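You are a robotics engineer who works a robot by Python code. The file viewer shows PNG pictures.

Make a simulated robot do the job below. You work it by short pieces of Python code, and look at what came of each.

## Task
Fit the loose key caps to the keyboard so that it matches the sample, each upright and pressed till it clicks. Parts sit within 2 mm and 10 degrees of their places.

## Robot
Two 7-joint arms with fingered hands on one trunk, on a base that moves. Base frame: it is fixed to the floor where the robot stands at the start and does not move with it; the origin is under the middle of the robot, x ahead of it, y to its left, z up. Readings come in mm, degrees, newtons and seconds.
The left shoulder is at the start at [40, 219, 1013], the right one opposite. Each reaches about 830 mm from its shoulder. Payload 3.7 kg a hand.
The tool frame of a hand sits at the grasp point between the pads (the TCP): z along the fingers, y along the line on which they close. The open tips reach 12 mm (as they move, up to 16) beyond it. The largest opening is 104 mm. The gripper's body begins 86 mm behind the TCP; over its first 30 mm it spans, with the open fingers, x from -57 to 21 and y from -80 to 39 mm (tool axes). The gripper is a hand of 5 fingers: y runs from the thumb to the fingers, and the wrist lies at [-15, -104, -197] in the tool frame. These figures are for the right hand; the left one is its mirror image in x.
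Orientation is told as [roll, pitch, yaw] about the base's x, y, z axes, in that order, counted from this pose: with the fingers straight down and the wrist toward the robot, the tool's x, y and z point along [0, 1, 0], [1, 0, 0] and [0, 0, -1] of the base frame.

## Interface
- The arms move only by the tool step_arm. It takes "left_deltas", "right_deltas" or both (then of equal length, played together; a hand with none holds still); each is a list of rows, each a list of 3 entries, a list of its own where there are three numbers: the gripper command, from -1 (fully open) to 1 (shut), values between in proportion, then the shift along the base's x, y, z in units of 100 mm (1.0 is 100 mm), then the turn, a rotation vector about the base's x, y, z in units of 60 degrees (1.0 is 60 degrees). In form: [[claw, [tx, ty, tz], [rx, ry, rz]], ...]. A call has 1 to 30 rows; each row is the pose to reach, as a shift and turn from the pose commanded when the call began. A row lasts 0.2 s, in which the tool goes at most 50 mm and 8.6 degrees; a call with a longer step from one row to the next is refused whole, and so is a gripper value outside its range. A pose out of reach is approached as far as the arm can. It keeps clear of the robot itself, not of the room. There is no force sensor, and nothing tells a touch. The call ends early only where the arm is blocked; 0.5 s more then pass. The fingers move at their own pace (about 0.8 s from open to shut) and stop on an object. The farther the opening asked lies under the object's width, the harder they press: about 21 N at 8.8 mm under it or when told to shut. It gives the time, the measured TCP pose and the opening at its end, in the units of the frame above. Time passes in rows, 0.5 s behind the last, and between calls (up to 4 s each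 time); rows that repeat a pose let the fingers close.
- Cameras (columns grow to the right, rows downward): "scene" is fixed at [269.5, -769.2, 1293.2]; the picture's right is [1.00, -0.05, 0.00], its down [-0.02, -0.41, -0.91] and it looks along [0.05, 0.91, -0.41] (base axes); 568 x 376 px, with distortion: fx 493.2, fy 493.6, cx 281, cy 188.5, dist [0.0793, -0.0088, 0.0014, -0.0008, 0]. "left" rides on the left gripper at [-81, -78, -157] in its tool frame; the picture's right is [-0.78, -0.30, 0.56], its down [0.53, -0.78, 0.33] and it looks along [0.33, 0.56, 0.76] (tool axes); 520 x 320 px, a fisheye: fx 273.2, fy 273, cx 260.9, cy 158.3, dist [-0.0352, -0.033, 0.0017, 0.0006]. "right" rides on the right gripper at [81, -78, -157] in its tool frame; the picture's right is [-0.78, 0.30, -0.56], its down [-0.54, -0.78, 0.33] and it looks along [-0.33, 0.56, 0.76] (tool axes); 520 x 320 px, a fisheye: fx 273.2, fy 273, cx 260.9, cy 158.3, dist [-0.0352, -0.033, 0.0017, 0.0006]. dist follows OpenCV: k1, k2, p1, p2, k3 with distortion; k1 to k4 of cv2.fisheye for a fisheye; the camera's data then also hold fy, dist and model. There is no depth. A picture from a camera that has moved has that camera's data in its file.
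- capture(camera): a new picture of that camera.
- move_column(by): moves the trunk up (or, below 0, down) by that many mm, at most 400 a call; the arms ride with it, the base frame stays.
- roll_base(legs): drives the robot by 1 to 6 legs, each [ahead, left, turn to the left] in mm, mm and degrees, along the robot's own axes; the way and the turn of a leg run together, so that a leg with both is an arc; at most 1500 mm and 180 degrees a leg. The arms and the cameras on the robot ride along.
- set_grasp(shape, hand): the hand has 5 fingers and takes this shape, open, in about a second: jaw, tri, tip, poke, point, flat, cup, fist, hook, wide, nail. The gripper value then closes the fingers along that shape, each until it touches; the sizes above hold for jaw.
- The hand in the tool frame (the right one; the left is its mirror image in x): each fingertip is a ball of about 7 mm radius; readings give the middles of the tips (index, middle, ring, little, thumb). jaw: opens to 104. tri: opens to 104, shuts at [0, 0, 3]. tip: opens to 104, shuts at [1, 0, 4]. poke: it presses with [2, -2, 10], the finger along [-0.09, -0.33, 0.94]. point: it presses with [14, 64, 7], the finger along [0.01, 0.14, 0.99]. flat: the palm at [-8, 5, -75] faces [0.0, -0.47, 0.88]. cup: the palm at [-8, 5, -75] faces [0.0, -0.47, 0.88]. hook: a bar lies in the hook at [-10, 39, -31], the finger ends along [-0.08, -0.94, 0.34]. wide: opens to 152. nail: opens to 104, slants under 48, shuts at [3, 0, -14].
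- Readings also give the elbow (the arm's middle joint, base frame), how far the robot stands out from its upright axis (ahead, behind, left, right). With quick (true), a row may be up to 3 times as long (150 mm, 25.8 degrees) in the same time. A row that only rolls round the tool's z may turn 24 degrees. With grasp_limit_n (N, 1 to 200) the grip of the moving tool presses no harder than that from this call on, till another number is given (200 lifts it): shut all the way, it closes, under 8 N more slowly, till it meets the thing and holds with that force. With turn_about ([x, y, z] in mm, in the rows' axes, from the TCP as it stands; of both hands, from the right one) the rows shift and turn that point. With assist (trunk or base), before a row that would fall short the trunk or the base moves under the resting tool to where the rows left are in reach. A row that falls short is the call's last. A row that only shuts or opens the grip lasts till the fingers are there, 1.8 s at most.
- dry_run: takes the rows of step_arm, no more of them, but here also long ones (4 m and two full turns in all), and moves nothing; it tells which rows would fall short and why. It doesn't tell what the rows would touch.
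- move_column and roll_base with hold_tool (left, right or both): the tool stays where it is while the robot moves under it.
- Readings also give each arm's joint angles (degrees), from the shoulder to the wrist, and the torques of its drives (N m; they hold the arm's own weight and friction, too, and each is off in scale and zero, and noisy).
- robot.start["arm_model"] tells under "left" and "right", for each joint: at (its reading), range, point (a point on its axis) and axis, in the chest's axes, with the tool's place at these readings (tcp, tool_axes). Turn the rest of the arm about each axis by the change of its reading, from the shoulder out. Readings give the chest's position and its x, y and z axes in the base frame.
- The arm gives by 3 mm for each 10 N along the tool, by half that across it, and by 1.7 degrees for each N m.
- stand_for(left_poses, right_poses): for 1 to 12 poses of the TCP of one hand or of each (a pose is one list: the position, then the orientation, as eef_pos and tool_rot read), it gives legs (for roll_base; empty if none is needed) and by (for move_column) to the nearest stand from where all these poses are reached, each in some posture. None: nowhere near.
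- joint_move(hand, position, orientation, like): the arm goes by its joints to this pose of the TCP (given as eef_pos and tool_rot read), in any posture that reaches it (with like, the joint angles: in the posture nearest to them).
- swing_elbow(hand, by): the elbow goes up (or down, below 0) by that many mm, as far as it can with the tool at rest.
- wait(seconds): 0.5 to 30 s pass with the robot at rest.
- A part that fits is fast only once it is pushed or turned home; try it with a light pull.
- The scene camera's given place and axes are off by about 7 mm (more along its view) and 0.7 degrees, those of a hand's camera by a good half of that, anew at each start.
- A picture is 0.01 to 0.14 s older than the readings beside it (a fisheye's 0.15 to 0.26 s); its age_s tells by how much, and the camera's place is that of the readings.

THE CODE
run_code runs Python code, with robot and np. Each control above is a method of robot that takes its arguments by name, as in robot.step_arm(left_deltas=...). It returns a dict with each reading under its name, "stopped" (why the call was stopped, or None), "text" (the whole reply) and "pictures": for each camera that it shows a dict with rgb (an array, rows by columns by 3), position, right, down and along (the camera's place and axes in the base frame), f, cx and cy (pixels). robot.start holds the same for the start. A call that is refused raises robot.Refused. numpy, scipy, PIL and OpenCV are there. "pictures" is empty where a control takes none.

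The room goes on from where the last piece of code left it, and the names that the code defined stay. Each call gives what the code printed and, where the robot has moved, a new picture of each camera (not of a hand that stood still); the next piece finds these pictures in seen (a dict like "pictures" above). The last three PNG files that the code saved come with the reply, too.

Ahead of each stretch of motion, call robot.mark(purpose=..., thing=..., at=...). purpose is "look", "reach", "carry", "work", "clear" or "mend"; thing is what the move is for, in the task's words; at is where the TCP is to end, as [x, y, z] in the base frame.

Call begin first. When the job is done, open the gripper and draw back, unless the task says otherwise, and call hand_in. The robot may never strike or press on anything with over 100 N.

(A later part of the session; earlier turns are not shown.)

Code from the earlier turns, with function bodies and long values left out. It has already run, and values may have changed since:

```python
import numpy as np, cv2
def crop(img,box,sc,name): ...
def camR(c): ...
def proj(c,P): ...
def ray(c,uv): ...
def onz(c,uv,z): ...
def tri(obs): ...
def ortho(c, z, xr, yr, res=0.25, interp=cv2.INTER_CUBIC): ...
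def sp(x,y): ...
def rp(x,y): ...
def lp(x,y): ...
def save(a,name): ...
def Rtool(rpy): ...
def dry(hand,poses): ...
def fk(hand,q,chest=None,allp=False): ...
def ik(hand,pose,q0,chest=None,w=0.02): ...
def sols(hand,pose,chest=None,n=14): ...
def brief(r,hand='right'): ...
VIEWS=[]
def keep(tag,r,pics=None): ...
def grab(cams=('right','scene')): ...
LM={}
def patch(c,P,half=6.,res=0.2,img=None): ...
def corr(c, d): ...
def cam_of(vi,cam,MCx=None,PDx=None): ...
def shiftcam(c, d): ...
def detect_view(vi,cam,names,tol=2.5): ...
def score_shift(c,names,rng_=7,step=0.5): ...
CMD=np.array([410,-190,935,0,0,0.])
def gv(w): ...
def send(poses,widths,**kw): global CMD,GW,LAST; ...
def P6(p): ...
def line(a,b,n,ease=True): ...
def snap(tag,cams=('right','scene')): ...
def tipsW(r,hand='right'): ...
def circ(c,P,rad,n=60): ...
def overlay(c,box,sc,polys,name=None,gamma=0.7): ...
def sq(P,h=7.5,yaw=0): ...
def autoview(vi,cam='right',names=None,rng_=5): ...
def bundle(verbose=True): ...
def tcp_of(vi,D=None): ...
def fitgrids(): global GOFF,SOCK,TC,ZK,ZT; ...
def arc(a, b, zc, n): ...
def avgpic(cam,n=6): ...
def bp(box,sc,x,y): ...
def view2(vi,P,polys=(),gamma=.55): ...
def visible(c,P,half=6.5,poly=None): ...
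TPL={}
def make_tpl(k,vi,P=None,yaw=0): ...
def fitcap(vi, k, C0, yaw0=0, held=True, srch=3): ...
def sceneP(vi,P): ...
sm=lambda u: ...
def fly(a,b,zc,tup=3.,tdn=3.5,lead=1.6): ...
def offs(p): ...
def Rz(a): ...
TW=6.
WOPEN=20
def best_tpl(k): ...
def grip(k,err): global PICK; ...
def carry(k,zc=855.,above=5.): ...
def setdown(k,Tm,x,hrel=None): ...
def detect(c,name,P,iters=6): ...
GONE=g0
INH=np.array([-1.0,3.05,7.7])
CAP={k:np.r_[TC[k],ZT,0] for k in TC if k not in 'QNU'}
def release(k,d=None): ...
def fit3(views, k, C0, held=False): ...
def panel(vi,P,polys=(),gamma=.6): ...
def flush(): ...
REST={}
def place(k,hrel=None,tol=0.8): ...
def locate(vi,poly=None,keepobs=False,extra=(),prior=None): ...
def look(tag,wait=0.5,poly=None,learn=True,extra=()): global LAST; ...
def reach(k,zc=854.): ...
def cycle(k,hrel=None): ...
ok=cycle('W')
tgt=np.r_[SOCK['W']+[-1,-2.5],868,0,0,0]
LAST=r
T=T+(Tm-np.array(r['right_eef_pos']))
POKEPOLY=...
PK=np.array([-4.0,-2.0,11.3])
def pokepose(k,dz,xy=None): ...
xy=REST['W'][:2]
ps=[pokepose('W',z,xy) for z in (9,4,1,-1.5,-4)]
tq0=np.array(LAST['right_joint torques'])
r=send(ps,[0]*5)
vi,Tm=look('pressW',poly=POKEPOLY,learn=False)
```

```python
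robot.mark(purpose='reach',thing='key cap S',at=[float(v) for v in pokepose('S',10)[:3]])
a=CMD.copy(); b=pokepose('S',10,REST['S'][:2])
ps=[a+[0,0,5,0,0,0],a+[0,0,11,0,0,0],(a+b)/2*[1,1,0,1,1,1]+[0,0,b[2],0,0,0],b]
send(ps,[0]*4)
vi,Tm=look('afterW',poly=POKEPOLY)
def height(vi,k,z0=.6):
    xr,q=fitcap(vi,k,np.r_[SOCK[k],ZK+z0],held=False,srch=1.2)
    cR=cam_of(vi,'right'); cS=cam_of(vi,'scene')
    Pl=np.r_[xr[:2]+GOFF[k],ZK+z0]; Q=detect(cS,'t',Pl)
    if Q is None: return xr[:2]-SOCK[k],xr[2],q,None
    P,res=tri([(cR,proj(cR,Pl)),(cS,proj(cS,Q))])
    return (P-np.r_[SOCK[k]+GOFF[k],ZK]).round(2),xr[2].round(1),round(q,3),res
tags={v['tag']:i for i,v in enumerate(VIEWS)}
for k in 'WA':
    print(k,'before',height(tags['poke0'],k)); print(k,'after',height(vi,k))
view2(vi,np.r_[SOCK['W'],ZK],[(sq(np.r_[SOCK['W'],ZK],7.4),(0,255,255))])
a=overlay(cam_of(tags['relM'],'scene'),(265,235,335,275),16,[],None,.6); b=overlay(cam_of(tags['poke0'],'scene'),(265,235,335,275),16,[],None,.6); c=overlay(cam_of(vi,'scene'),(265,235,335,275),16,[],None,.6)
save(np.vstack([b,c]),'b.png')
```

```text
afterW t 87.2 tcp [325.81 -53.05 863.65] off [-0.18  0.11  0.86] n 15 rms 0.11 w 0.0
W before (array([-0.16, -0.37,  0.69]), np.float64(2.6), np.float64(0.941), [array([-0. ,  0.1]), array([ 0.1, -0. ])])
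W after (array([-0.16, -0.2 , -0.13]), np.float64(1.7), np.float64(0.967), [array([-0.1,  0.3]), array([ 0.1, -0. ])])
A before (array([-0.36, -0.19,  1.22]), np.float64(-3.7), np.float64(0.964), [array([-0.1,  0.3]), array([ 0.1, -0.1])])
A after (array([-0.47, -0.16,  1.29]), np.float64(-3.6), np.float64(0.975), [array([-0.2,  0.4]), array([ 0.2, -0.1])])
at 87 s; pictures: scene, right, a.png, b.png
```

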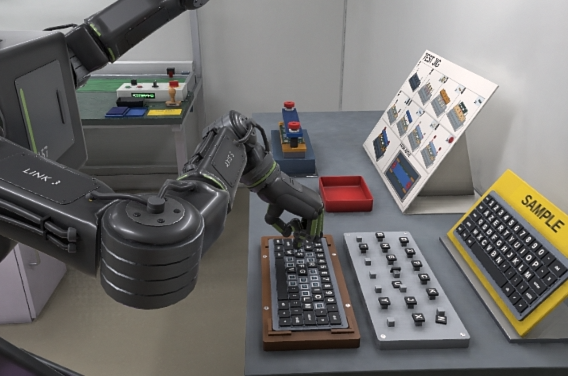

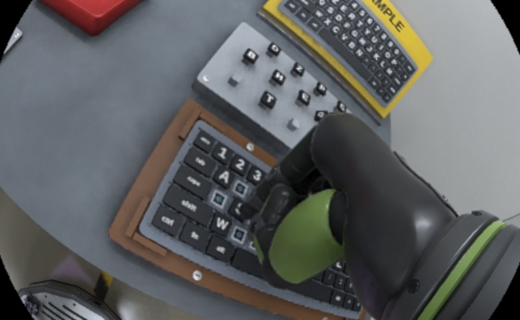

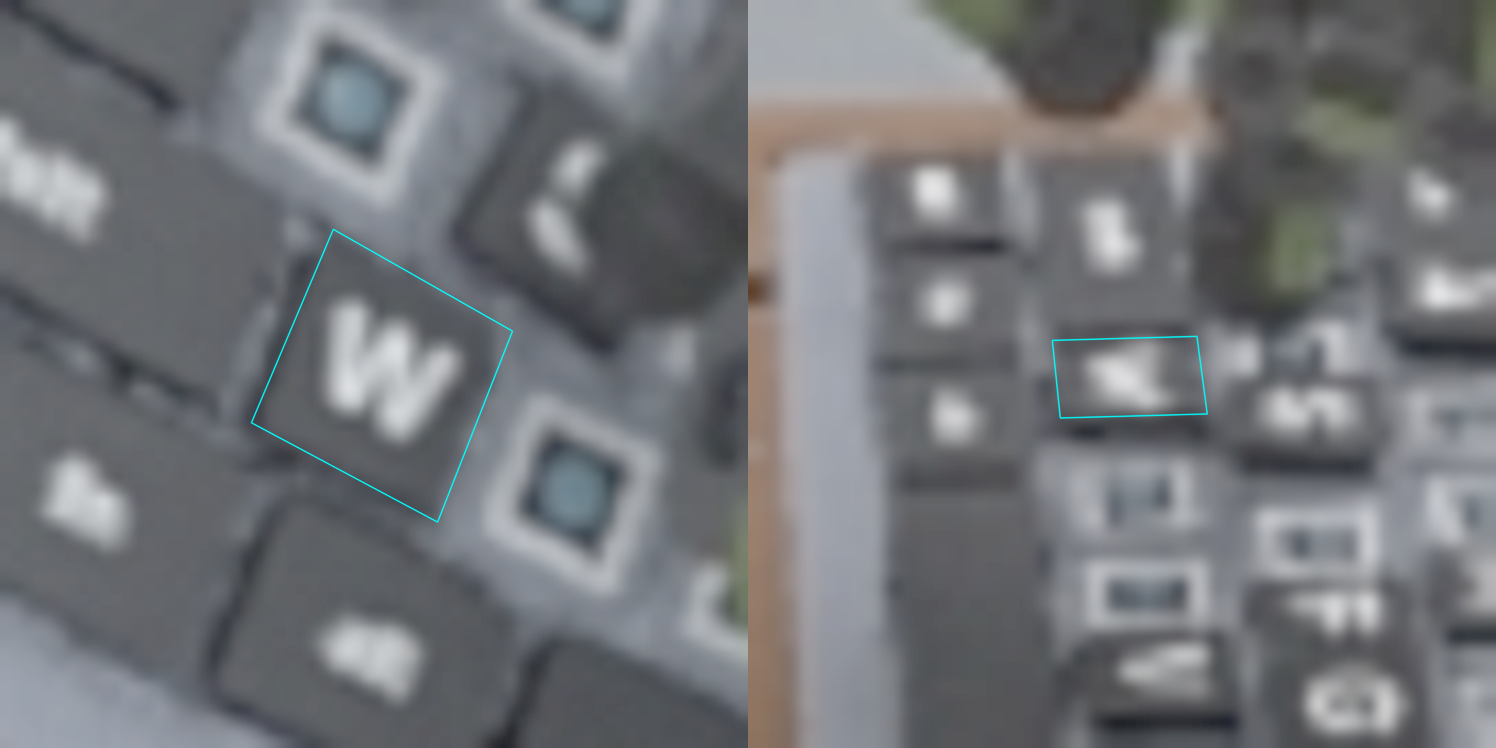

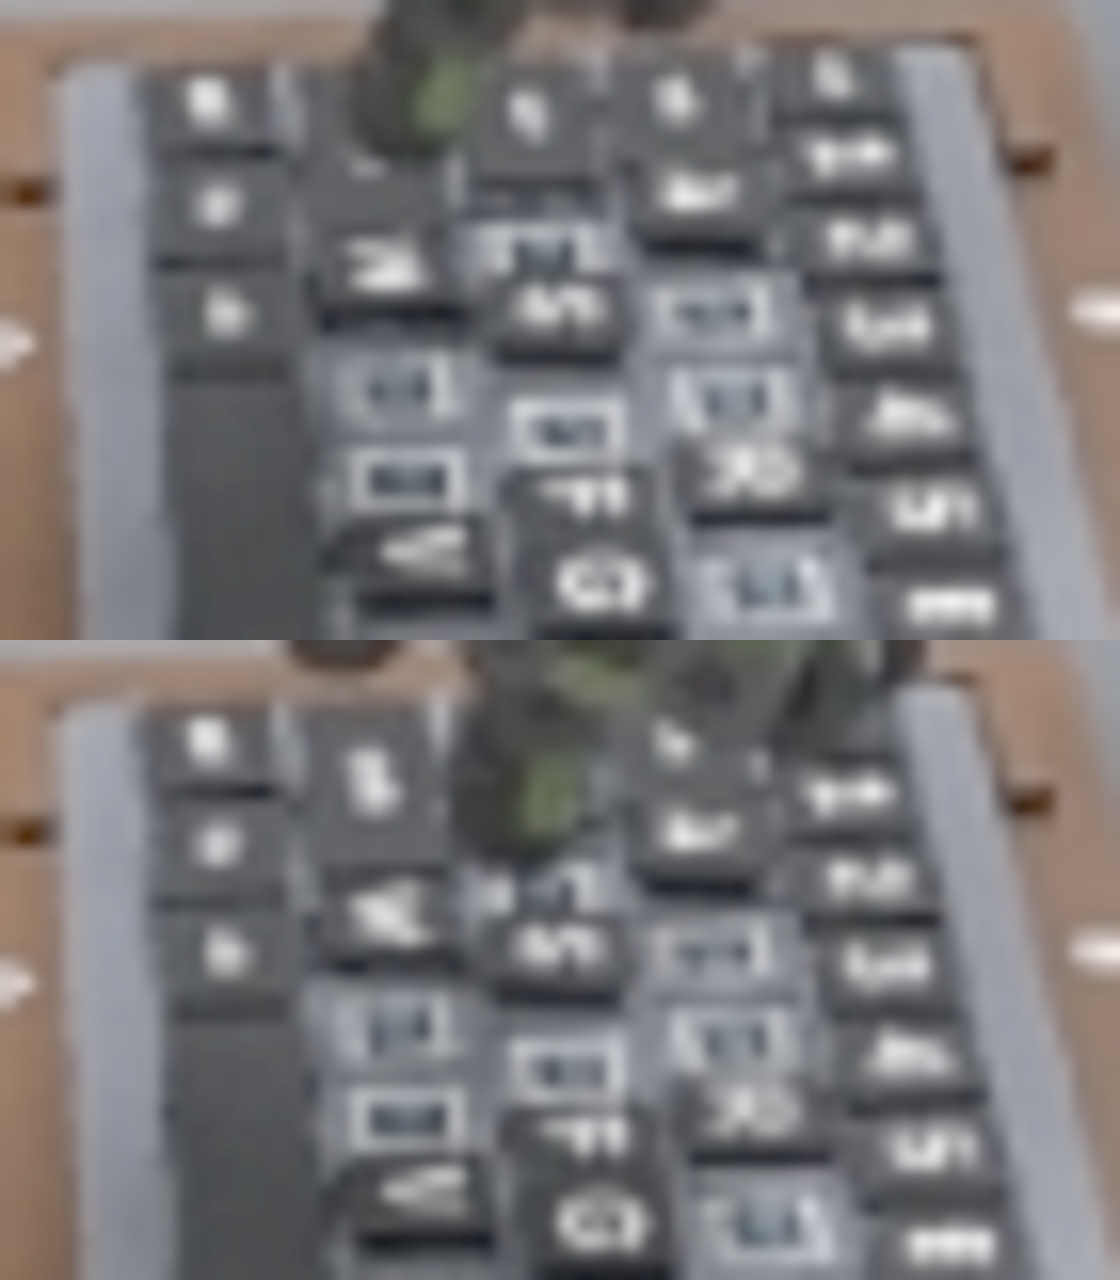

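```python
PK=np.array([-4.3,-2.0,12.4]); DEPTH=-5.
def press(k,xy=None,depth=None):
    depth=DEPTH if depth is None else depth
    xy=(REST[k][:2] if k in REST else SOCK[k]) if xy is None else xy
    h=pokepose(k,7,xy); d=np.linalg.norm((h-CMD)[:2])
    robot.mark(purpose='work',thing='key cap '+k,at=[float(v) for v in pokepose(k,0,xy)[:3]])
    ps=line(CMD,h,max(2,int(np.ceil(d/24)))) if d>2 else []
    ps+=[h+[0,0,z-7,0,0,0] for z in (3,-1,depth,depth,depth,2,7)]
    return send(ps,[0]*len(ps))
REST['A']=np.array([347.3,-29.4,-4]); REST['G']=np.r_[SOCK['G']+[.3,-.1],0]
for k in 'SAGM':
    r=press(k); print(k,r['time_s'],r['stopped'])
    if r['stopped']: break
vi,Tm=look('afterM',poly=POKEPOLY)
for k in 'WSAGM': print(k,height(vi,k))
save(ortho(cam_of(vi,'right'),ZK,(280,380),(-215,15),0.17),'a.png')
```

```text
S 89.0 None
A 91.2 None
G 93.9 None
M 96.6 None
afterM t 97.1 tcp [ 325.68 -193.81  861.4 ] off [-0.02 -1.2   0.31] n 30 rms 0.09 w 0.0
W (array([-0.19754314, -0.40065509]), np.float64(2.2625818024225994), np.float64(0.9820627977534306), None)
S (array([ 0.1391638 , -0.04286122]), np.float64(-0.9697724819326268), np.float64(0.9836235439705319), None)
A (array([ 0.55230299, -0.12564942]), np.float64(-2.9870383058680137), np.float64(0.9711582535322447), None)
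G (array([ 0.43135552, -0.46929634]), np.float64(-4.097274016806187), np.float64(0.9912260846792406), None)
M (array([-0.79,  1.21,  0.26]), np.float64(-40.4), np.float64(0.596), [array([ 0. , -0.1]), array([-0.1,  0. ])])
at 97 s; pictures: scene, right, a.png
```

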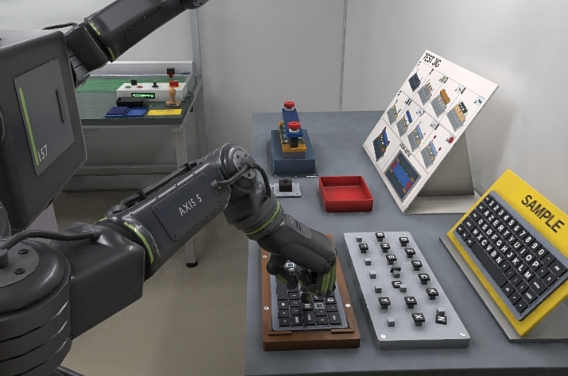

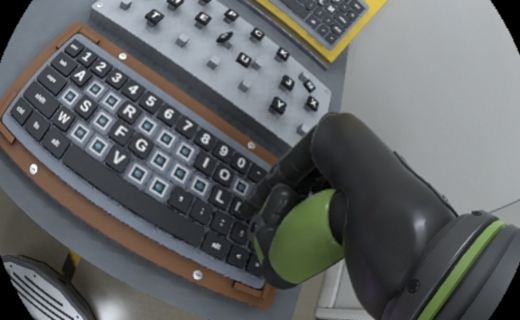

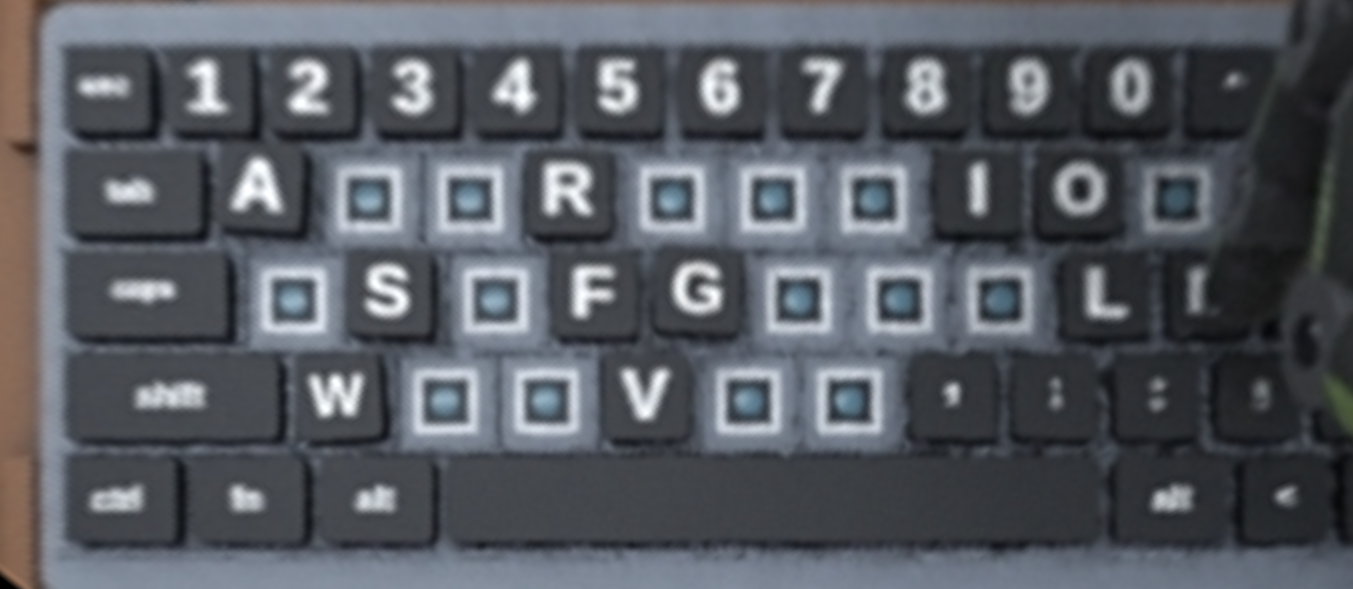

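```python
robot.mark(purpose='reach',thing='key cap T',at=[443,-39,840])
T=CAP['T'][:3]-Rz(-6)@INH; tgt=np.r_[T[:2],874,0,0,-6]
ps=line(CMD,tgt,7)
for i,p in enumerate(ps): p[2]=CMD[2]+(874-CMD[2])*sm((i+1)/3.)
send(ps,[0]*len(ps))
vi,Tm=look('preT',poly=POKEPOLY)
tags={v['tag']:i for i,v in enumerate(VIEWS)}
def scene_avg(vi,n=5): VIEWS[vi]['pics']['scene']=avgpic('scene',n)
scene_avg(vi)
def height2(vr,vs,k,z0=.5):
    cR=cam_of(vr,'right'); cS=cam_of(vs,'scene')
    if k in TPL:
        xr,q=fitcap(vr,k,np.r_[SOCK[k],ZK+z0],held=False,srch=1.2); Pl=np.r_[xr[:2]+GOFF[k],ZK+z0]; ref=np.r_[SOCK[k]+GOFF[k],ZK]
    else:
        Pl=detect(cR,'k'+k,LM['k'+k]); xr=np.zeros(3); q=1; ref=LM['k'+k]
    Q=detect(cS,'t',Pl)
    if Q is None: return None
    P,res=tri([(cR,proj(cR,Pl)),(cS,proj(cS,Q))])
    return (P-ref).round(2).tolist(),round(float(xr[2]),1),round(float(q),3),np.abs(res).max()
for k in 'WSAGRFVOL': print(k,height2(tags['afterM'],vi,k))
print('M before',height2(tags['relM'],tags['relM'],'M'),height2(tags['relM'],tags['poke0'],'M'),'scene shift',(detect(cam_of(vi,'scene'),'t',np.r_[SOCK['M'],ZK])-detect(cam_of(tags['poke0'],'scene'),'t',np.r_[SOCK['M'],ZK])).round(2))
for k in 'SG': print(k,'before',height2(tags['relM'],tags['poke0'],k))
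b=overlay(cam_of(tags['poke0'],'scene'),(265,235,345,325),9,[],None,.6); c=overlay(cam_of(vi,'scene'),(265,235,345,325),9,[],None,.6)
save(np.hstack([b,c]),'b.png')
```

```text
preT t 99.3 tcp [443.28 -39.49 874.35] off [ 0.32 -0.11  0.35] n 4 rms 0.15 w 0.0
W ([-0.38, -0.4, 0.4], 2.3, 0.982, np.float64(0.3))
S ([-0.45, -0.42, 1.47], -1.0, 0.984, np.float64(0.3))
A ([-0.46, -0.87, 1.78], -3.0, 0.971, np.float64(0.4))
G ([0.05, -0.54, 0.89], -4.1, 0.991, np.float64(0.3))
R ([-0.63, -0.25, 0.66], 0.0, 1.0, np.float64(0.3))
F ([-0.37, -0.14, 0.47], 0.0, 1.0, np.float64(0.1))
V ([0.0, -0.13, 0.48], 0.0, 1.0, np.float64(0.1))
O ([-0.22, 0.2, 0.34], 0.0, 1.0, np.float64(0.2))
L ([-0.78, -0.13, -0.13], 0.0, 1.0, np.float64(0.9))
M before ([-0.21, -0.45, 1.28], -3.2, 0.974, np.float64(0.0)) ([-0.26, -0.46, 1.27], -3.2, 0.974, np.float64(0.0)) scene shift [-0.76  0.49  0.  ]
S before ([0.11, 0.45, 0.81], 0.2, 0.976, np.float64(0.1))
G before ([0.22, -0.04, 0.59], -3.3, 0.991, np.float64(0.2))
at 99 s; pictures: scene, right, b.png
```

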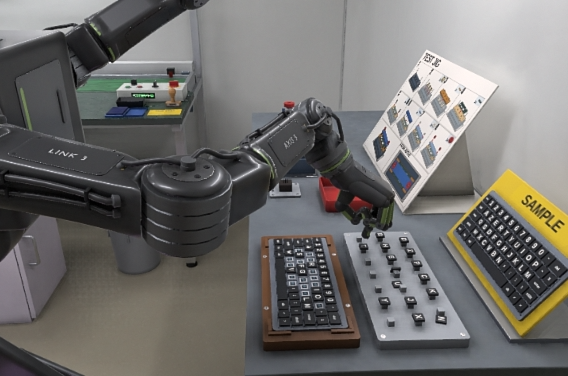

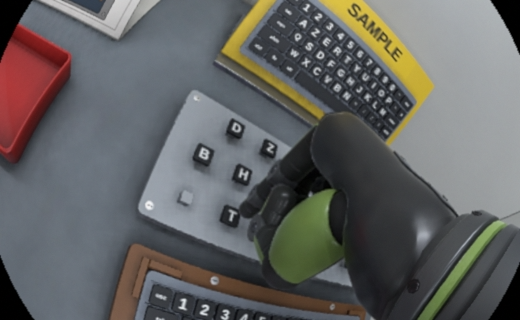

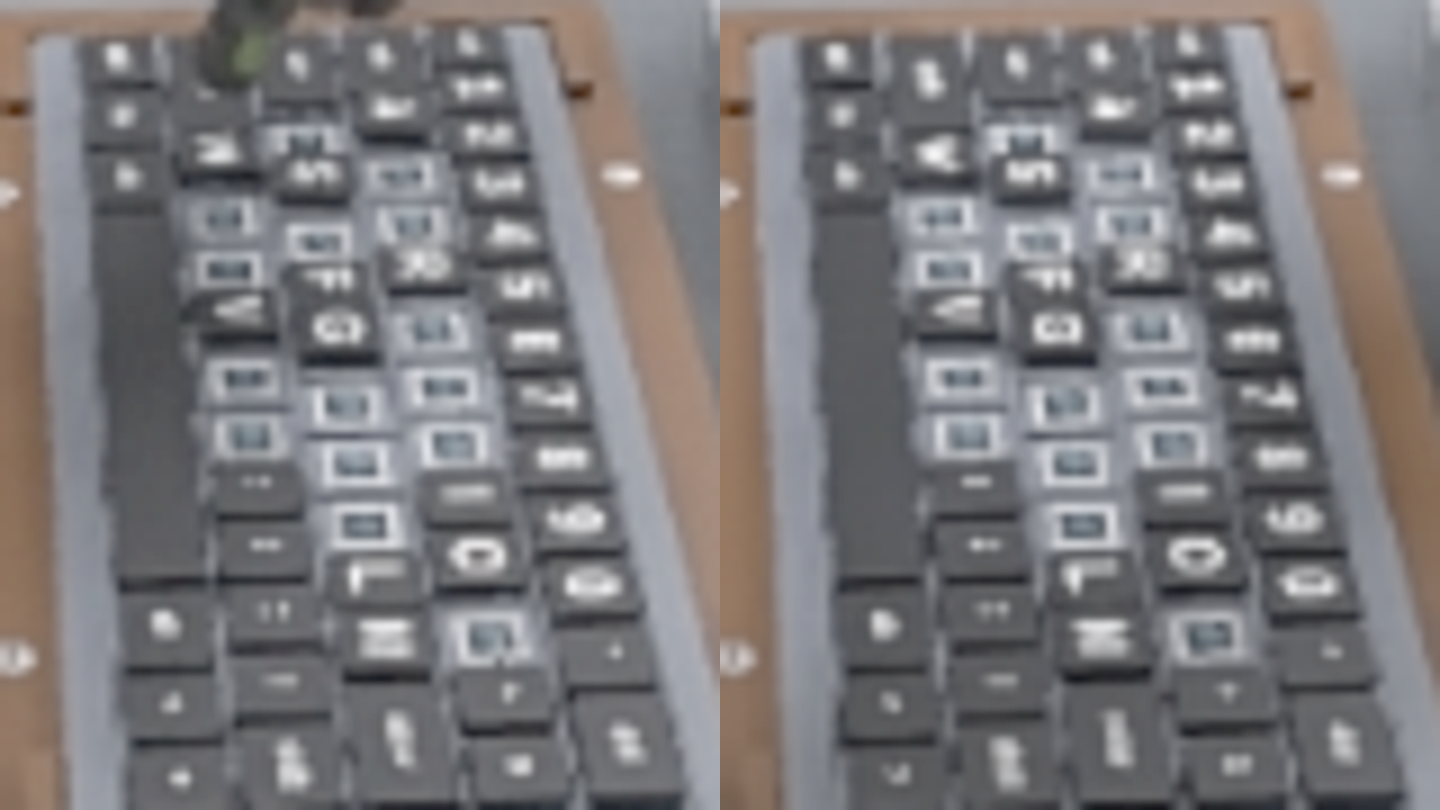

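```python
k='A'; xy=SOCK[k]+[0,-.2]
robot.mark(purpose='mend',thing='key cap A',at=[float(v) for v in pokepose(k,0,xy)[:3]])
h=pokepose(k,7,xy); ps=line(CMD,h,5)
ps+=[h+[0,0,z-7,0,0,0] for z in (3,-1,-5,-8,-8)]
r=send(ps,[0]*len(ps)); brief(r); print(r['right_joint torques'])
vi,Tm=look('pressA0',wait=0,poly=POKEPOLY,learn=False)
vi,Tm=look('pressA1',poly=POKEPOLY,learn=False); brief(LAST); print(LAST['right_joint torques'],CMD)
view2(vi,np.r_[SOCK[k],ZK],[(sq(np.r_[SOCK[k],ZK],7.4),(0,255,255))])
```

```text
t 101.8 stop None pos [346.1, -29.8, 852.9] rot [0.4, -0.4, -0.3] w 0.0
  tips [[2.8, -1.1, 2.3], [-8.4, -4.1, -47.4], [-25.4, -7.4, -54.6], [-36.8, -9.7, -61.8], [5.9, -2.9, -41.4]] q [76.7, 24.4, -85.7, 105.3, 41.1, -85.4, 81.4]
[9.57, 0.39, 2.01, 0.89, 0.77, -0.45, -0.38]
pressA0 t 101.8 tcp [344.87 -30.72 853.76] off [1.83 1.06 8.15] n 12 rms 0.11 w 0.0
pressA1 t 102.3 tcp [344.59 -30.87 853.46] off [1.55 0.92 7.85] n 12 rms 0.17 w 0.0
t 102.3 stop None pos [345.6, -29.8, 852.9] rot [0.4, -0.4, -0.3] w 0.0
  tips [[2.2, -1.7, 2.0], [-8.4, -4.1, -47.4], [-25.4, -7.4, -54.6], [-36.8, -9.7, -61.8], [5.9, -2.9, -41.4]] q [76.7, 24.4, -85.7, 105.3, 41.2, -85.4, 81.4]
[10.37, 0.2, 2.01, 0.69, 0.68, -0.48, -0.37] [343.03677284 -31.78372471 845.61406416   0.           0.
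   0.        ]
at 102 s; pictures: scene, right, a.png
```

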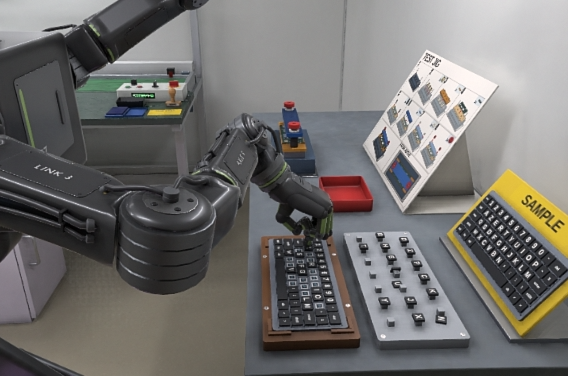

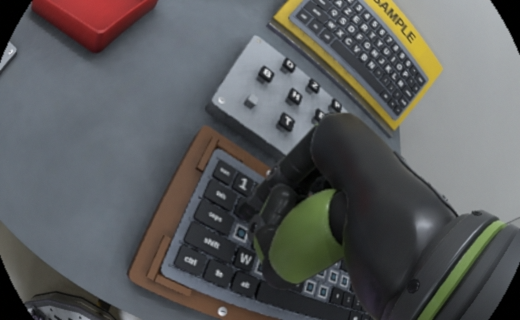

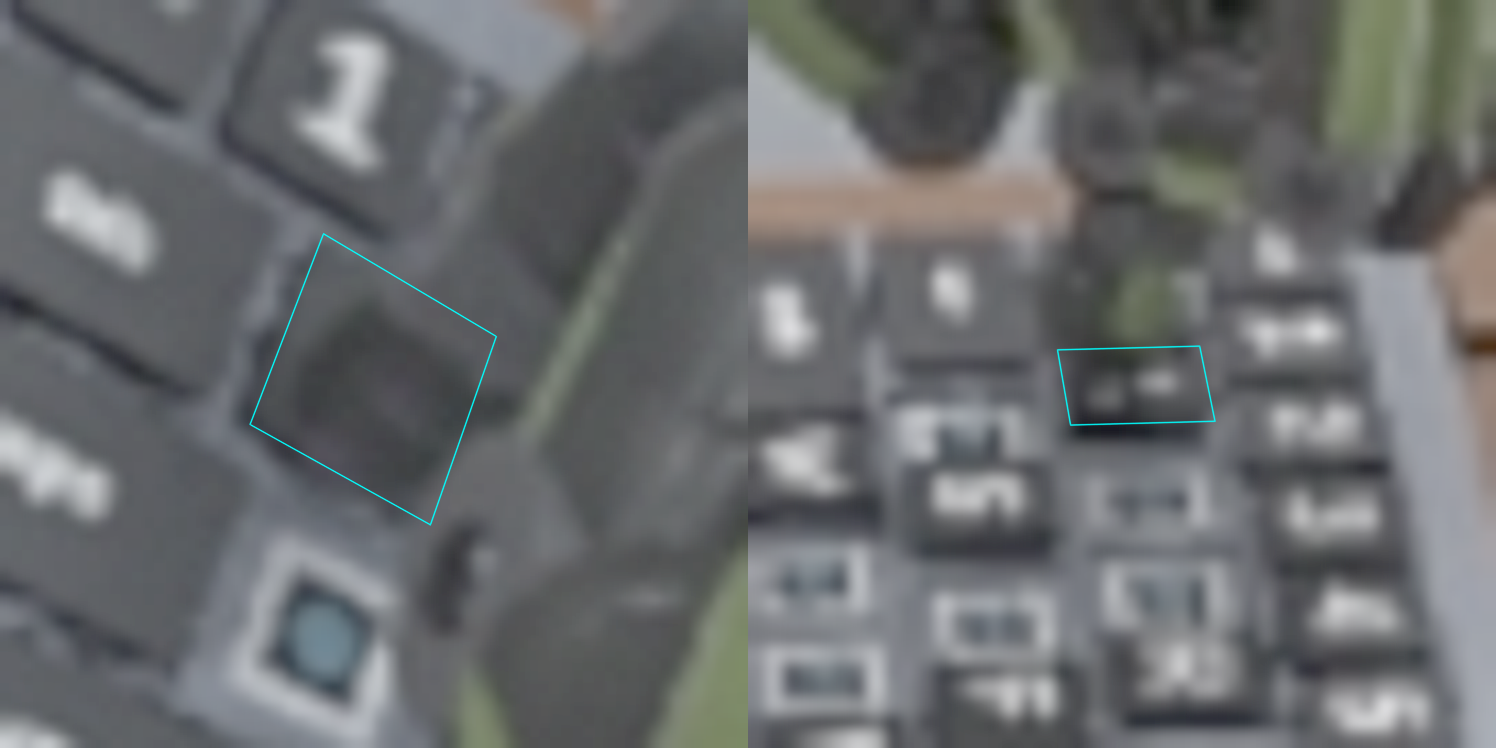

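```python
robot.mark(purpose='mend',thing='key cap S',at=[float(v) for v in pokepose('S',0)[:3]])
a=CMD.copy(); b=pokepose('S',12,SOCK['S']+[1,0])
ps=[a+[0,0,7,0,0,0],a+[0,0,15,0,0,0],(a+b)/2*[1,1,0,1,1,1]+[0,0,b[2],0,0,0],b]
send(ps,[0]*4)
vi,Tm=look('afterA',poly=POKEPOLY); scene_avg(vi)
def sceneshift(vs,keys='RFVOI56789'):
    c=cam_of(vs,'scene'); d=[]
    for k in keys:
        Q=detect(c,'t',LM['k'+k])
        if Q is not None and np.abs(Q-LM['k'+k]).max()<2: d.append(proj(c,Q)-proj(c,LM['k'+k]))
    return np.median(d,0) if len(d)>=3 else np.zeros(2)
def height2(vr,vs,k,z0=.5):
    cR=cam_of(vr,'right'); cS=cam_of(vs,'scene')
    if k in TPL:
        xr,q=fitcap(vr,k,np.r_[SOCK[k],ZK+z0],held=False,srch=1.2); Pl=np.r_[xr[:2]+GOFF[k],ZK+z0]; ref=np.r_[SOCK[k]+GOFF[k],ZK]
    else:
        Pl=detect(cR,'k'+k,LM['k'+k]); xr=np.zeros(3); q=1; ref=LM['k'+k]
    Q=detect(cS,'t',Pl)
    if Q is None: return None
    P,res=tri([(cR,proj(cR,Pl)),(cS,proj(cS,Q)-sceneshift(vs))])
    return (P-ref).round(2).tolist(),round(float(xr[2]),1),round(float(q),3),float(np.abs(res).max())
tags={v['tag']:i for i,v in enumerate(VIEWS)}
for t in ('poke0','afterW','preT','afterA'): print(t,sceneshift(tags[t]).round(2))
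for k in 'WA': print(k,height2(vi,vi,k),'earlier',height2(tags['afterW'],tags['afterW'],k),height2(tags['afterM'],tags['preT'],k))
for k in 'SGRFV': print(k,height2(tags['afterM'],tags['preT'],k))
b=overlay(cam_of(tags['preT'],'scene'),(265,235,335,275),16,[],None,.6); c=overlay(cam_of(vi,'scene'),(265,235,335,275),16,[],None,.6)
save(np.vstack([b,c]),'b.png')
view2(vi,np.r_[SOCK['A'],ZK],[(sq(np.r_[SOCK['A'],ZK],7.4),(0,255,255))])
```

```text
afterA t 104.1 tcp [326.92 -53.78 867.21] off [ 0.2  -0.39  1.31] n 14 rms 0.1 w 0.0
poke0 [-0.03  0.01]
afterW [-0.03 -0.06]
preT [-0.25 -0.12]
afterA [0.08 0.08]
W ([0.03, -0.24, -0.39], 1.4, 0.969, 0.1) earlier ([-0.11, -0.23, -0.23], 1.7, 0.967, 0.3) ([-0.07, -0.16, -0.08], 2.3, 0.982, 0.1)
A ([-0.31, -0.09, -0.0], -3.1, 0.971, 0.4) earlier ([-0.42, -0.19, 1.19], -3.6, 0.975, 0.4) ([-0.07, -0.57, 1.27], -3.0, 0.971, 0.3)
S ([-0.11, -0.21, 1.01], -1.0, 0.984, 0.1)
G ([0.34, -0.49, 0.54], -4.1, 0.991, 0.1)
R ([-0.29, -0.14, 0.26], 0.0, 1.0, 0.2)
F ([-0.06, -0.04, 0.08], 0.0, 1.0, 0.1)
V ([0.28, -0.06, 0.12], 0.0, 1.0, 0.3)
at 104 s; pictures: scene, right, b.png, a.png
```

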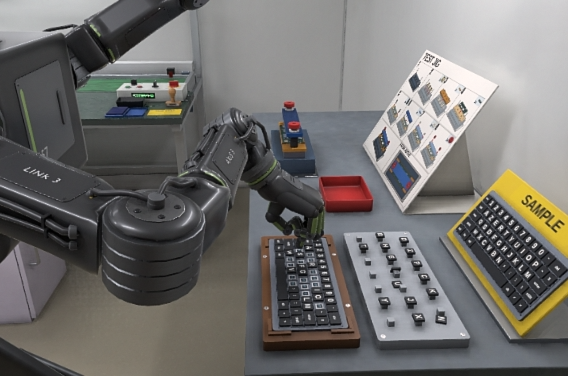

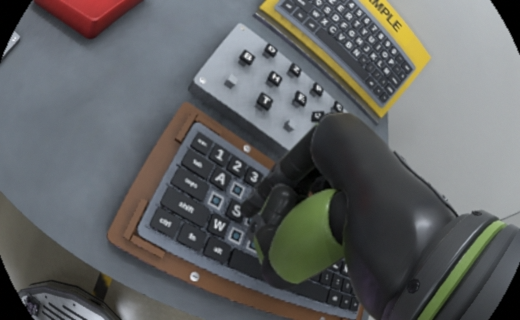

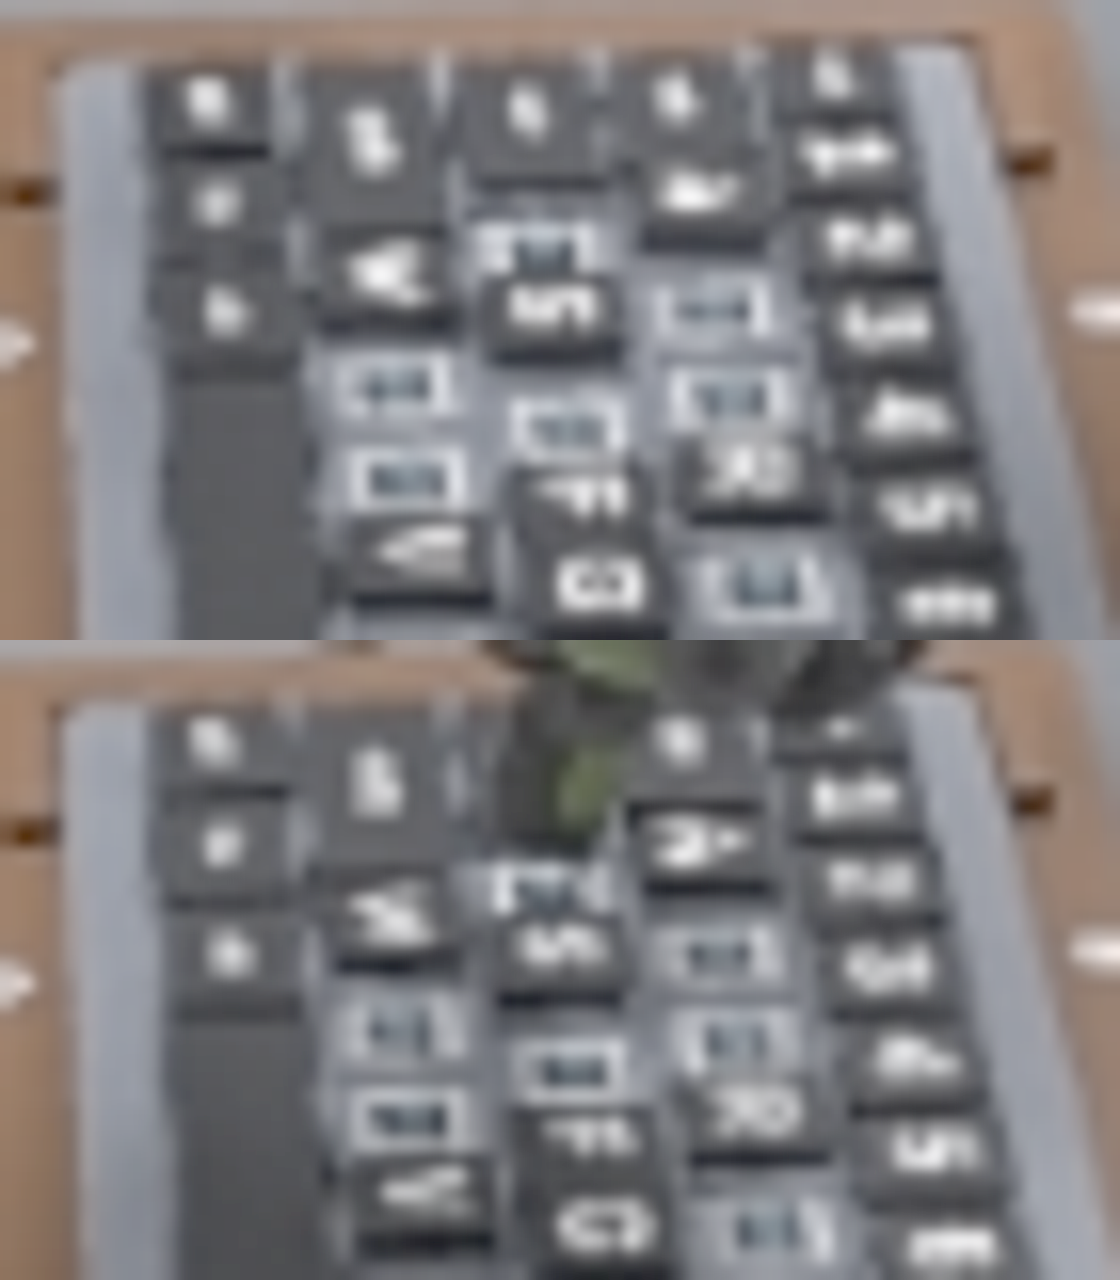

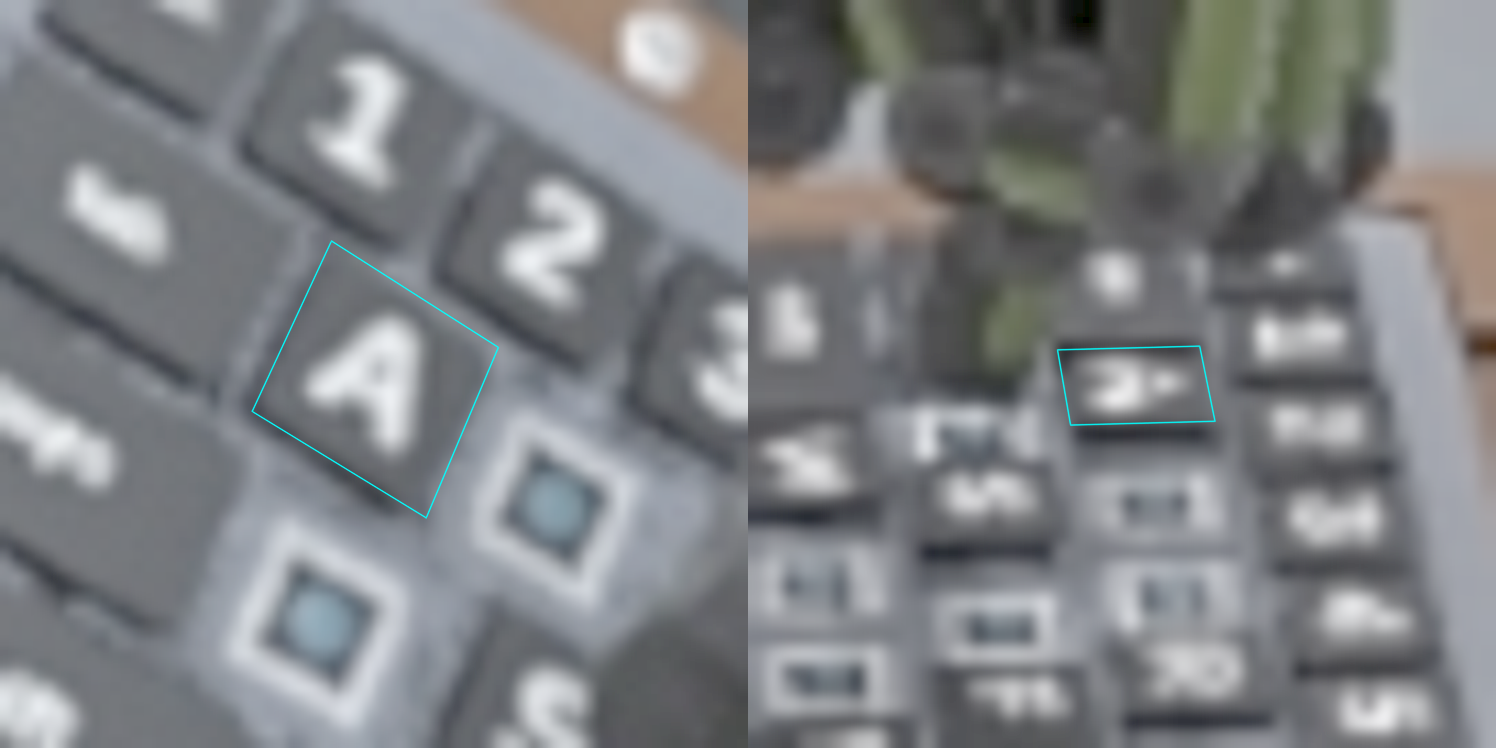

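```python
PK=np.array([-3.7,-2.0,12.4]); DEPTH=-8.
def press(k,xy=None,depth=None):
    depth=DEPTH if depth is None else depth
    xy=(REST[k][:2] if k in REST else SOCK[k]) if xy is None else xy
    h=pokepose(k,7,xy); d=np.linalg.norm((h-CMD)[:2])
    robot.mark(purpose='work',thing='key cap '+k,at=[float(v) for v in pokepose(k,0,xy)[:3]])
    ps=line(CMD,h,max(2,int(np.ceil(d/24)))) if d>2 else []
    ps+=[h+[0,0,z-7,0,0,0] for z in (3,-1,-5,depth,depth,depth,depth,depth,0,7)]
    return send(ps,[0]*len(ps))
for k in 'SGM':
    r=press(k); print(k,r['time_s'],r['stopped'])
    if r['stopped']: break
vM,Tm=look('afterM2',wait=0,poly=POKEPOLY,learn=False)
robot.mark(purpose='reach',thing='key cap Y',at=[443,-191,840])
T=CAP['Y'][:3]-Rz(-6)@INH; tgt=np.r_[T[:2],874,0,0,-6]
ps=line(CMD,tgt,5)
for i,p in enumerate(ps): p[2]=CMD[2]+(874-CMD[2])*sm((i+1)/3.)
send(ps,[0]*len(ps))
vi,Tm=look('preY',poly=POKEPOLY); scene_avg(vi)
for k in 'WASGRFV': print(k,height2(vM,vi,k))
for k in 'GMOL': print(k,height2(vi,vi,k))
```

```text
S 106.5 None
G 109.6 None
M 113.5 None
afterM2 t 113.5 tcp [ 326.21 -193.22  861.63] off [-0.16 -0.88  0.41] n 31 rms 0.11 w 0.0
preY t 115.5 tcp [ 443.89 -189.94  873.56] off [ 0.96  1.18 -0.44] n 19 rms 0.08 w 0.0
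W ([0.09, 0.02, -0.36], 2.4, 0.983, 0.1)
A ([-0.05, -0.15, 0.02], -2.3, 0.973, 0.2)
S ([0.34, 0.26, -0.38], -0.8, 0.984, 0.0)
G ([0.1, -0.05, -0.31], -3.0, 0.989, 0.0)
R ([-0.17, -0.1, 0.22], 0.0, 1.0, 0.0)
F ([-0.04, -0.01, -0.03], 0.0, 1.0, 0.0)
V ([0.12, 0.06, 0.02], 0.0, 1.0, 0.1)
G ([0.1, 0.03, -0.34], -5.8, 0.898, 0.0)
numpy/lib/_function_base_impl.py:3065: RuntimeWarning: invalid value encountered in divide
  c /= stddev[:, None]
numpy/lib/_function_base_impl.py:3066: RuntimeWarning: invalid value encountered in divide
  c /= stddev[None, :]
M ([-0.87, -1.21, 0.58], 0.0, nan, 0.3)
Traceback (most recent call last):
  File "code49", line 22, in <module>
    for k in 'GMOL': print(k,height2(vi,vi,k))
                             ~~~~~~~^^^^^^^^^
  File "code48", line 19, in height2
    Q=detect(cS,'t',Pl)
  File "code36", line 10, in detect
    X,Y=np.meshgrid(P[0]+np.linspace(hx,-hx,45),P[1]+np.linspace(hy,-hy,55),indexing='ij')
                    ~^^^
IndexError: too many indices for array: array is 0-dimensional, but 1 were indexed
at 115 s; pictures: scene, right
```

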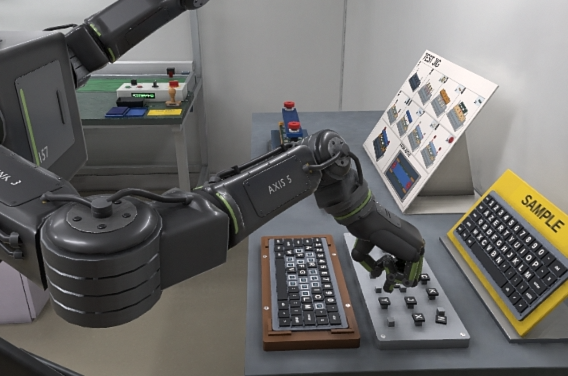

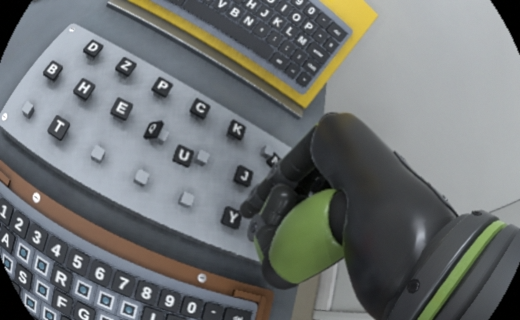

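```python
tags={v['tag']:i for i,v in enumerate(VIEWS)}
def sceneY(vs,k):
    c=cam_of(vs,'scene'); P=np.r_[SOCK[k]+GOFF[k],ZK]; Q=detect(c,'t',P)
    if Q is None: return None
    d=onz(c,proj(c,Q)-sceneshift(vs),ZK)-P; v=P-c['position']
    return np.round([d[0],d[1]*(-v[2]/v[1])],2)   # x offset, height if y is centred
for t in ('poke0','preT','preY'): print(t,{k:sceneY(tags[t],k) for k in 'WASGM'})
ims=[]
for t in ('atS','relM','atW','overW','preY'):
    c=cam_of(tags[t],'right'); ims.append(ortho(c,840,(455,510),(-175,-85),0.3))
save(np.hstack(ims),'a.png')
c=cam_of(vi,'right'); u=proj(c,np.array([482,-125,840.])).round().astype(int)
overlay(c,(u[0]-50,u[1]-45,u[0]+50,u[1]+45),11,[],'b.png',.7)
overlay(cam_of(tags['preT'],'scene'),(365,255,455,330),12,[],'c.png',.7);
```

```text
poke0 {'W': array([-0.14,  0.44]), 'A': array([-0.36,  0.98]), 'S': array([0.23, 1.09]), 'G': array([0.21, 0.52]), 'M': array([-0.05,  0.93])}
preT {'W': array([-0.17, -0.22]), 'A': array([-0.06,  0.75]), 'S': array([-0.03,  0.84]), 'G': array([0.31, 0.15]), 'M': array([-0.52,  1.07])}
preY {'W': array([-0.02, -0.38]), 'A': array([-0.19, -0.18]), 'S': array([ 0.32, -0.22]), 'G': array([ 0.08, -0.34]), 'M': array([-0.49, -0.46])}
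at 115 s; pictures: a.png, b.png, c.png
```

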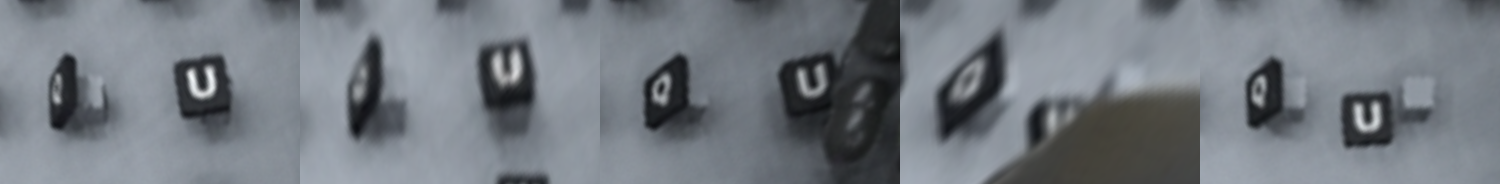

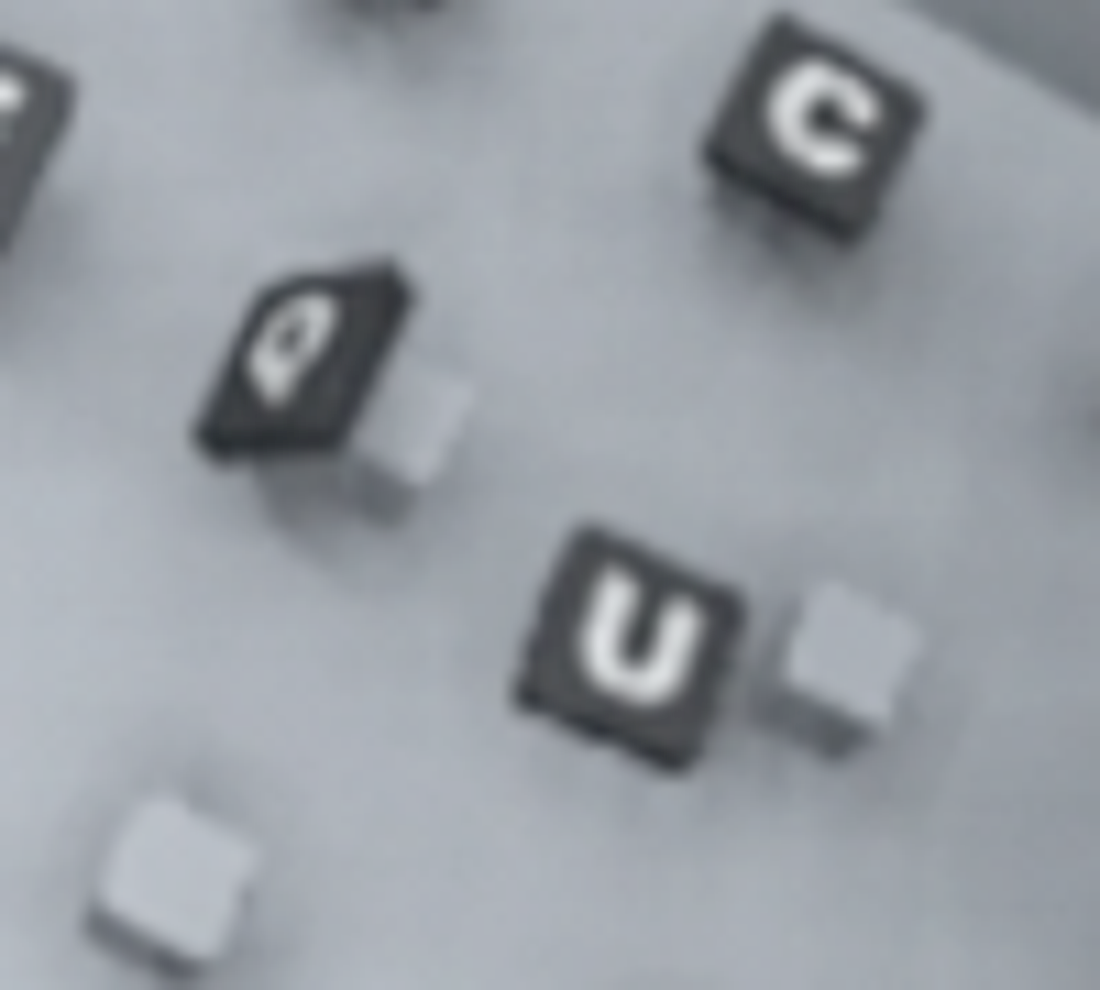

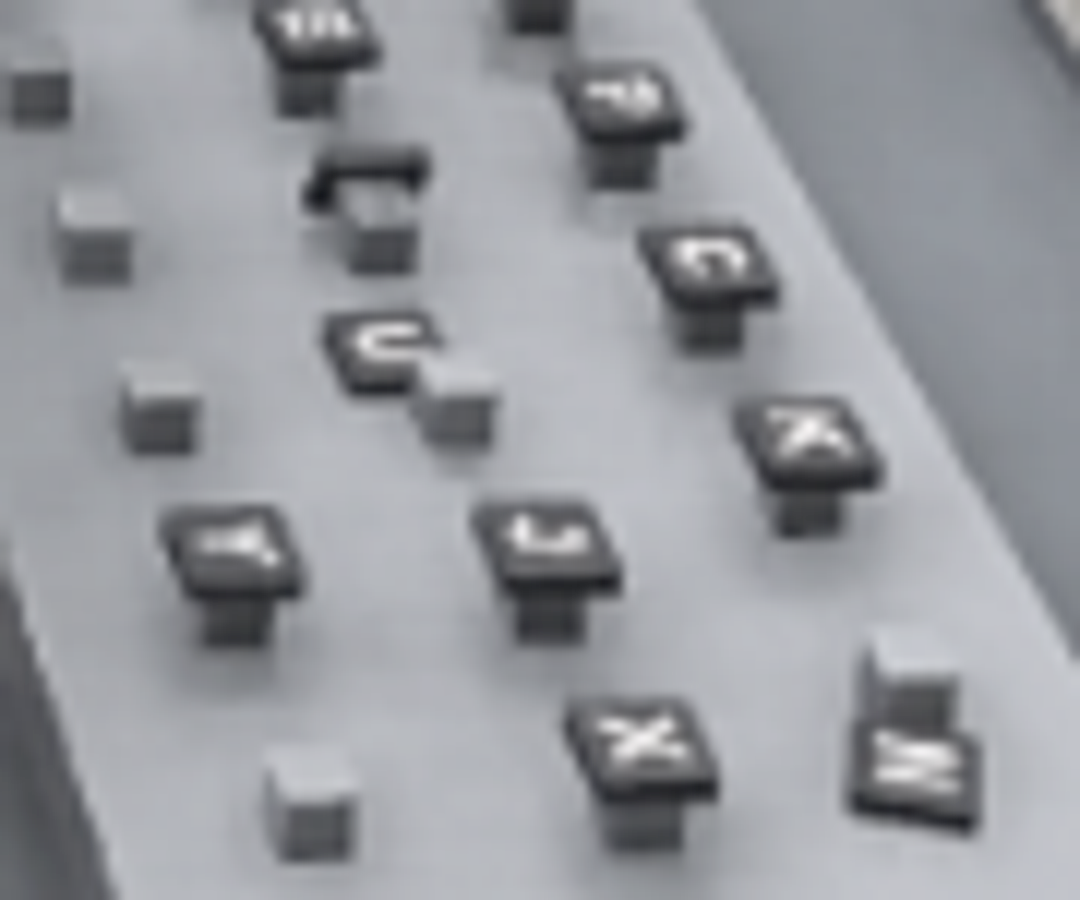

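```python
GONE.add('tU')
def reach(k,zc=854.,dT=(0,0,0)):
    C=CAP[k]; yaw=C[3]-TW; T=C[:3]-Rz(yaw)@INH+dT; tgt=np.r_[T-offs(T),0,0,yaw]
    robot.mark(purpose='reach',thing='key cap '+k,at=[float(v) for v in tgt[:3]])
    if np.linalg.norm((tgt-CMD)[:2])<5:
        mid=tgt+[0,0,14,0,0,0]; ps=line(CMD,mid,5,False)+line(mid,tgt,4)
    else: ps=fly(CMD,tgt,zc)
    send(ps,[WOPEN]*len(ps))
    vi,Tm=look('at'+k,extra=['t'+k]); err=T-Tm
    x,q=fitcap(vi,k,C[:3],C[3],held=False); print('  err',err.round(2),'cap',(x-C[[0,1,3]]).round(2),round(q,3))
    panel(vi,C[:3],[(sq(C[:3],7.4,C[3]),(0,255,255))])
    ok=q>.93 and np.abs(x[:2]-C[:2]).max()<1.2 and np.abs(err).max()<2.2
    return ok,err
for k in 'YTEZPHJDKBXC': print(k,best_tpl(k),end=' ')
robot.mark(purpose='reach',thing='key cap Y',at=[443,-191,840])
r=robot.set_grasp(shape='nail',hand='right'); LAST=r; brief(r)
# close to the working opening high up, so that the tips have risen before they come down
send([CMD+[0,0,-z,0,0,0] for z in (0,1,2,4,7)],[WOPEN]*5)
ok=cycle('Y'); print(ok); flush()
```

```text
Y (np.float64(194.50710159140763), 18) T (np.float64(185.39824112997252), 26) E (np.float64(219.80777880792107), 26) Z (np.float64(281.3253375361506), 26) P (np.float64(286.0799057052357), 26) H (np.float64(226.24937870009592), 26) J (np.float64(236.51058038123372), 18) D (np.float64(287.48530482086545), 14) K (np.float64(289.4762974092474), 18) B (np.float64(221.974783736317), 14) X (np.float64(534.7186644888668), 25) C (np.float64(285.9629454958477), 18) t 116.4 stop None pos [444.6, -190.4, 873.7] rot [0.1, 0.2, -5.9] w 95.0
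  tips [[0.3, 51.8, 3.8], [-8.4, -4.1, -47.4], [-25.4, -7.4, -54.6], [-36.8, -9.7, -61.8], [0.3, -55.4, 3.2]] q [80.0, 39.6, -82.6, 90.1, 50.6, -71.0, 60.9]
atY t 122.3 tcp [ 442.61 -190.69  839.89] off [0.22 1.37 0.16] n 16 rms 0.08 w 20.0
  err [ 0.32 -0.43 -0.32] cap [ 0.02  0.1  -0.15] 0.986
  grip w 10.0 corr False
overY t 126.4 tcp [ 348.92 -118.78  844.33] off [-0.33  1.14  0.68] n 22 rms 0.11 w 9.2
  cap [ 348.01 -114.41   -3.65] q 0.982 in hand [-1.36  4.25]
sockY t 127.8 tcp [ 349.37 -121.48  839.51] off [0.13 0.39 0.99] n 22 rms 0.11 w 9.2
  to go [-0.63  0.49] yaw -0.5 q 0.982 h 4.11
relY t 129.7 tcp [ 349.77 -121.19  852.78] off [ 0.53  0.67 -0.74] n 24 rms 0.13 w 20.2
  REST Y [ 0.1  -0.57] yaw -4.4 q 0.981
True
at 130 s; pictures: scene, right, a.png
```

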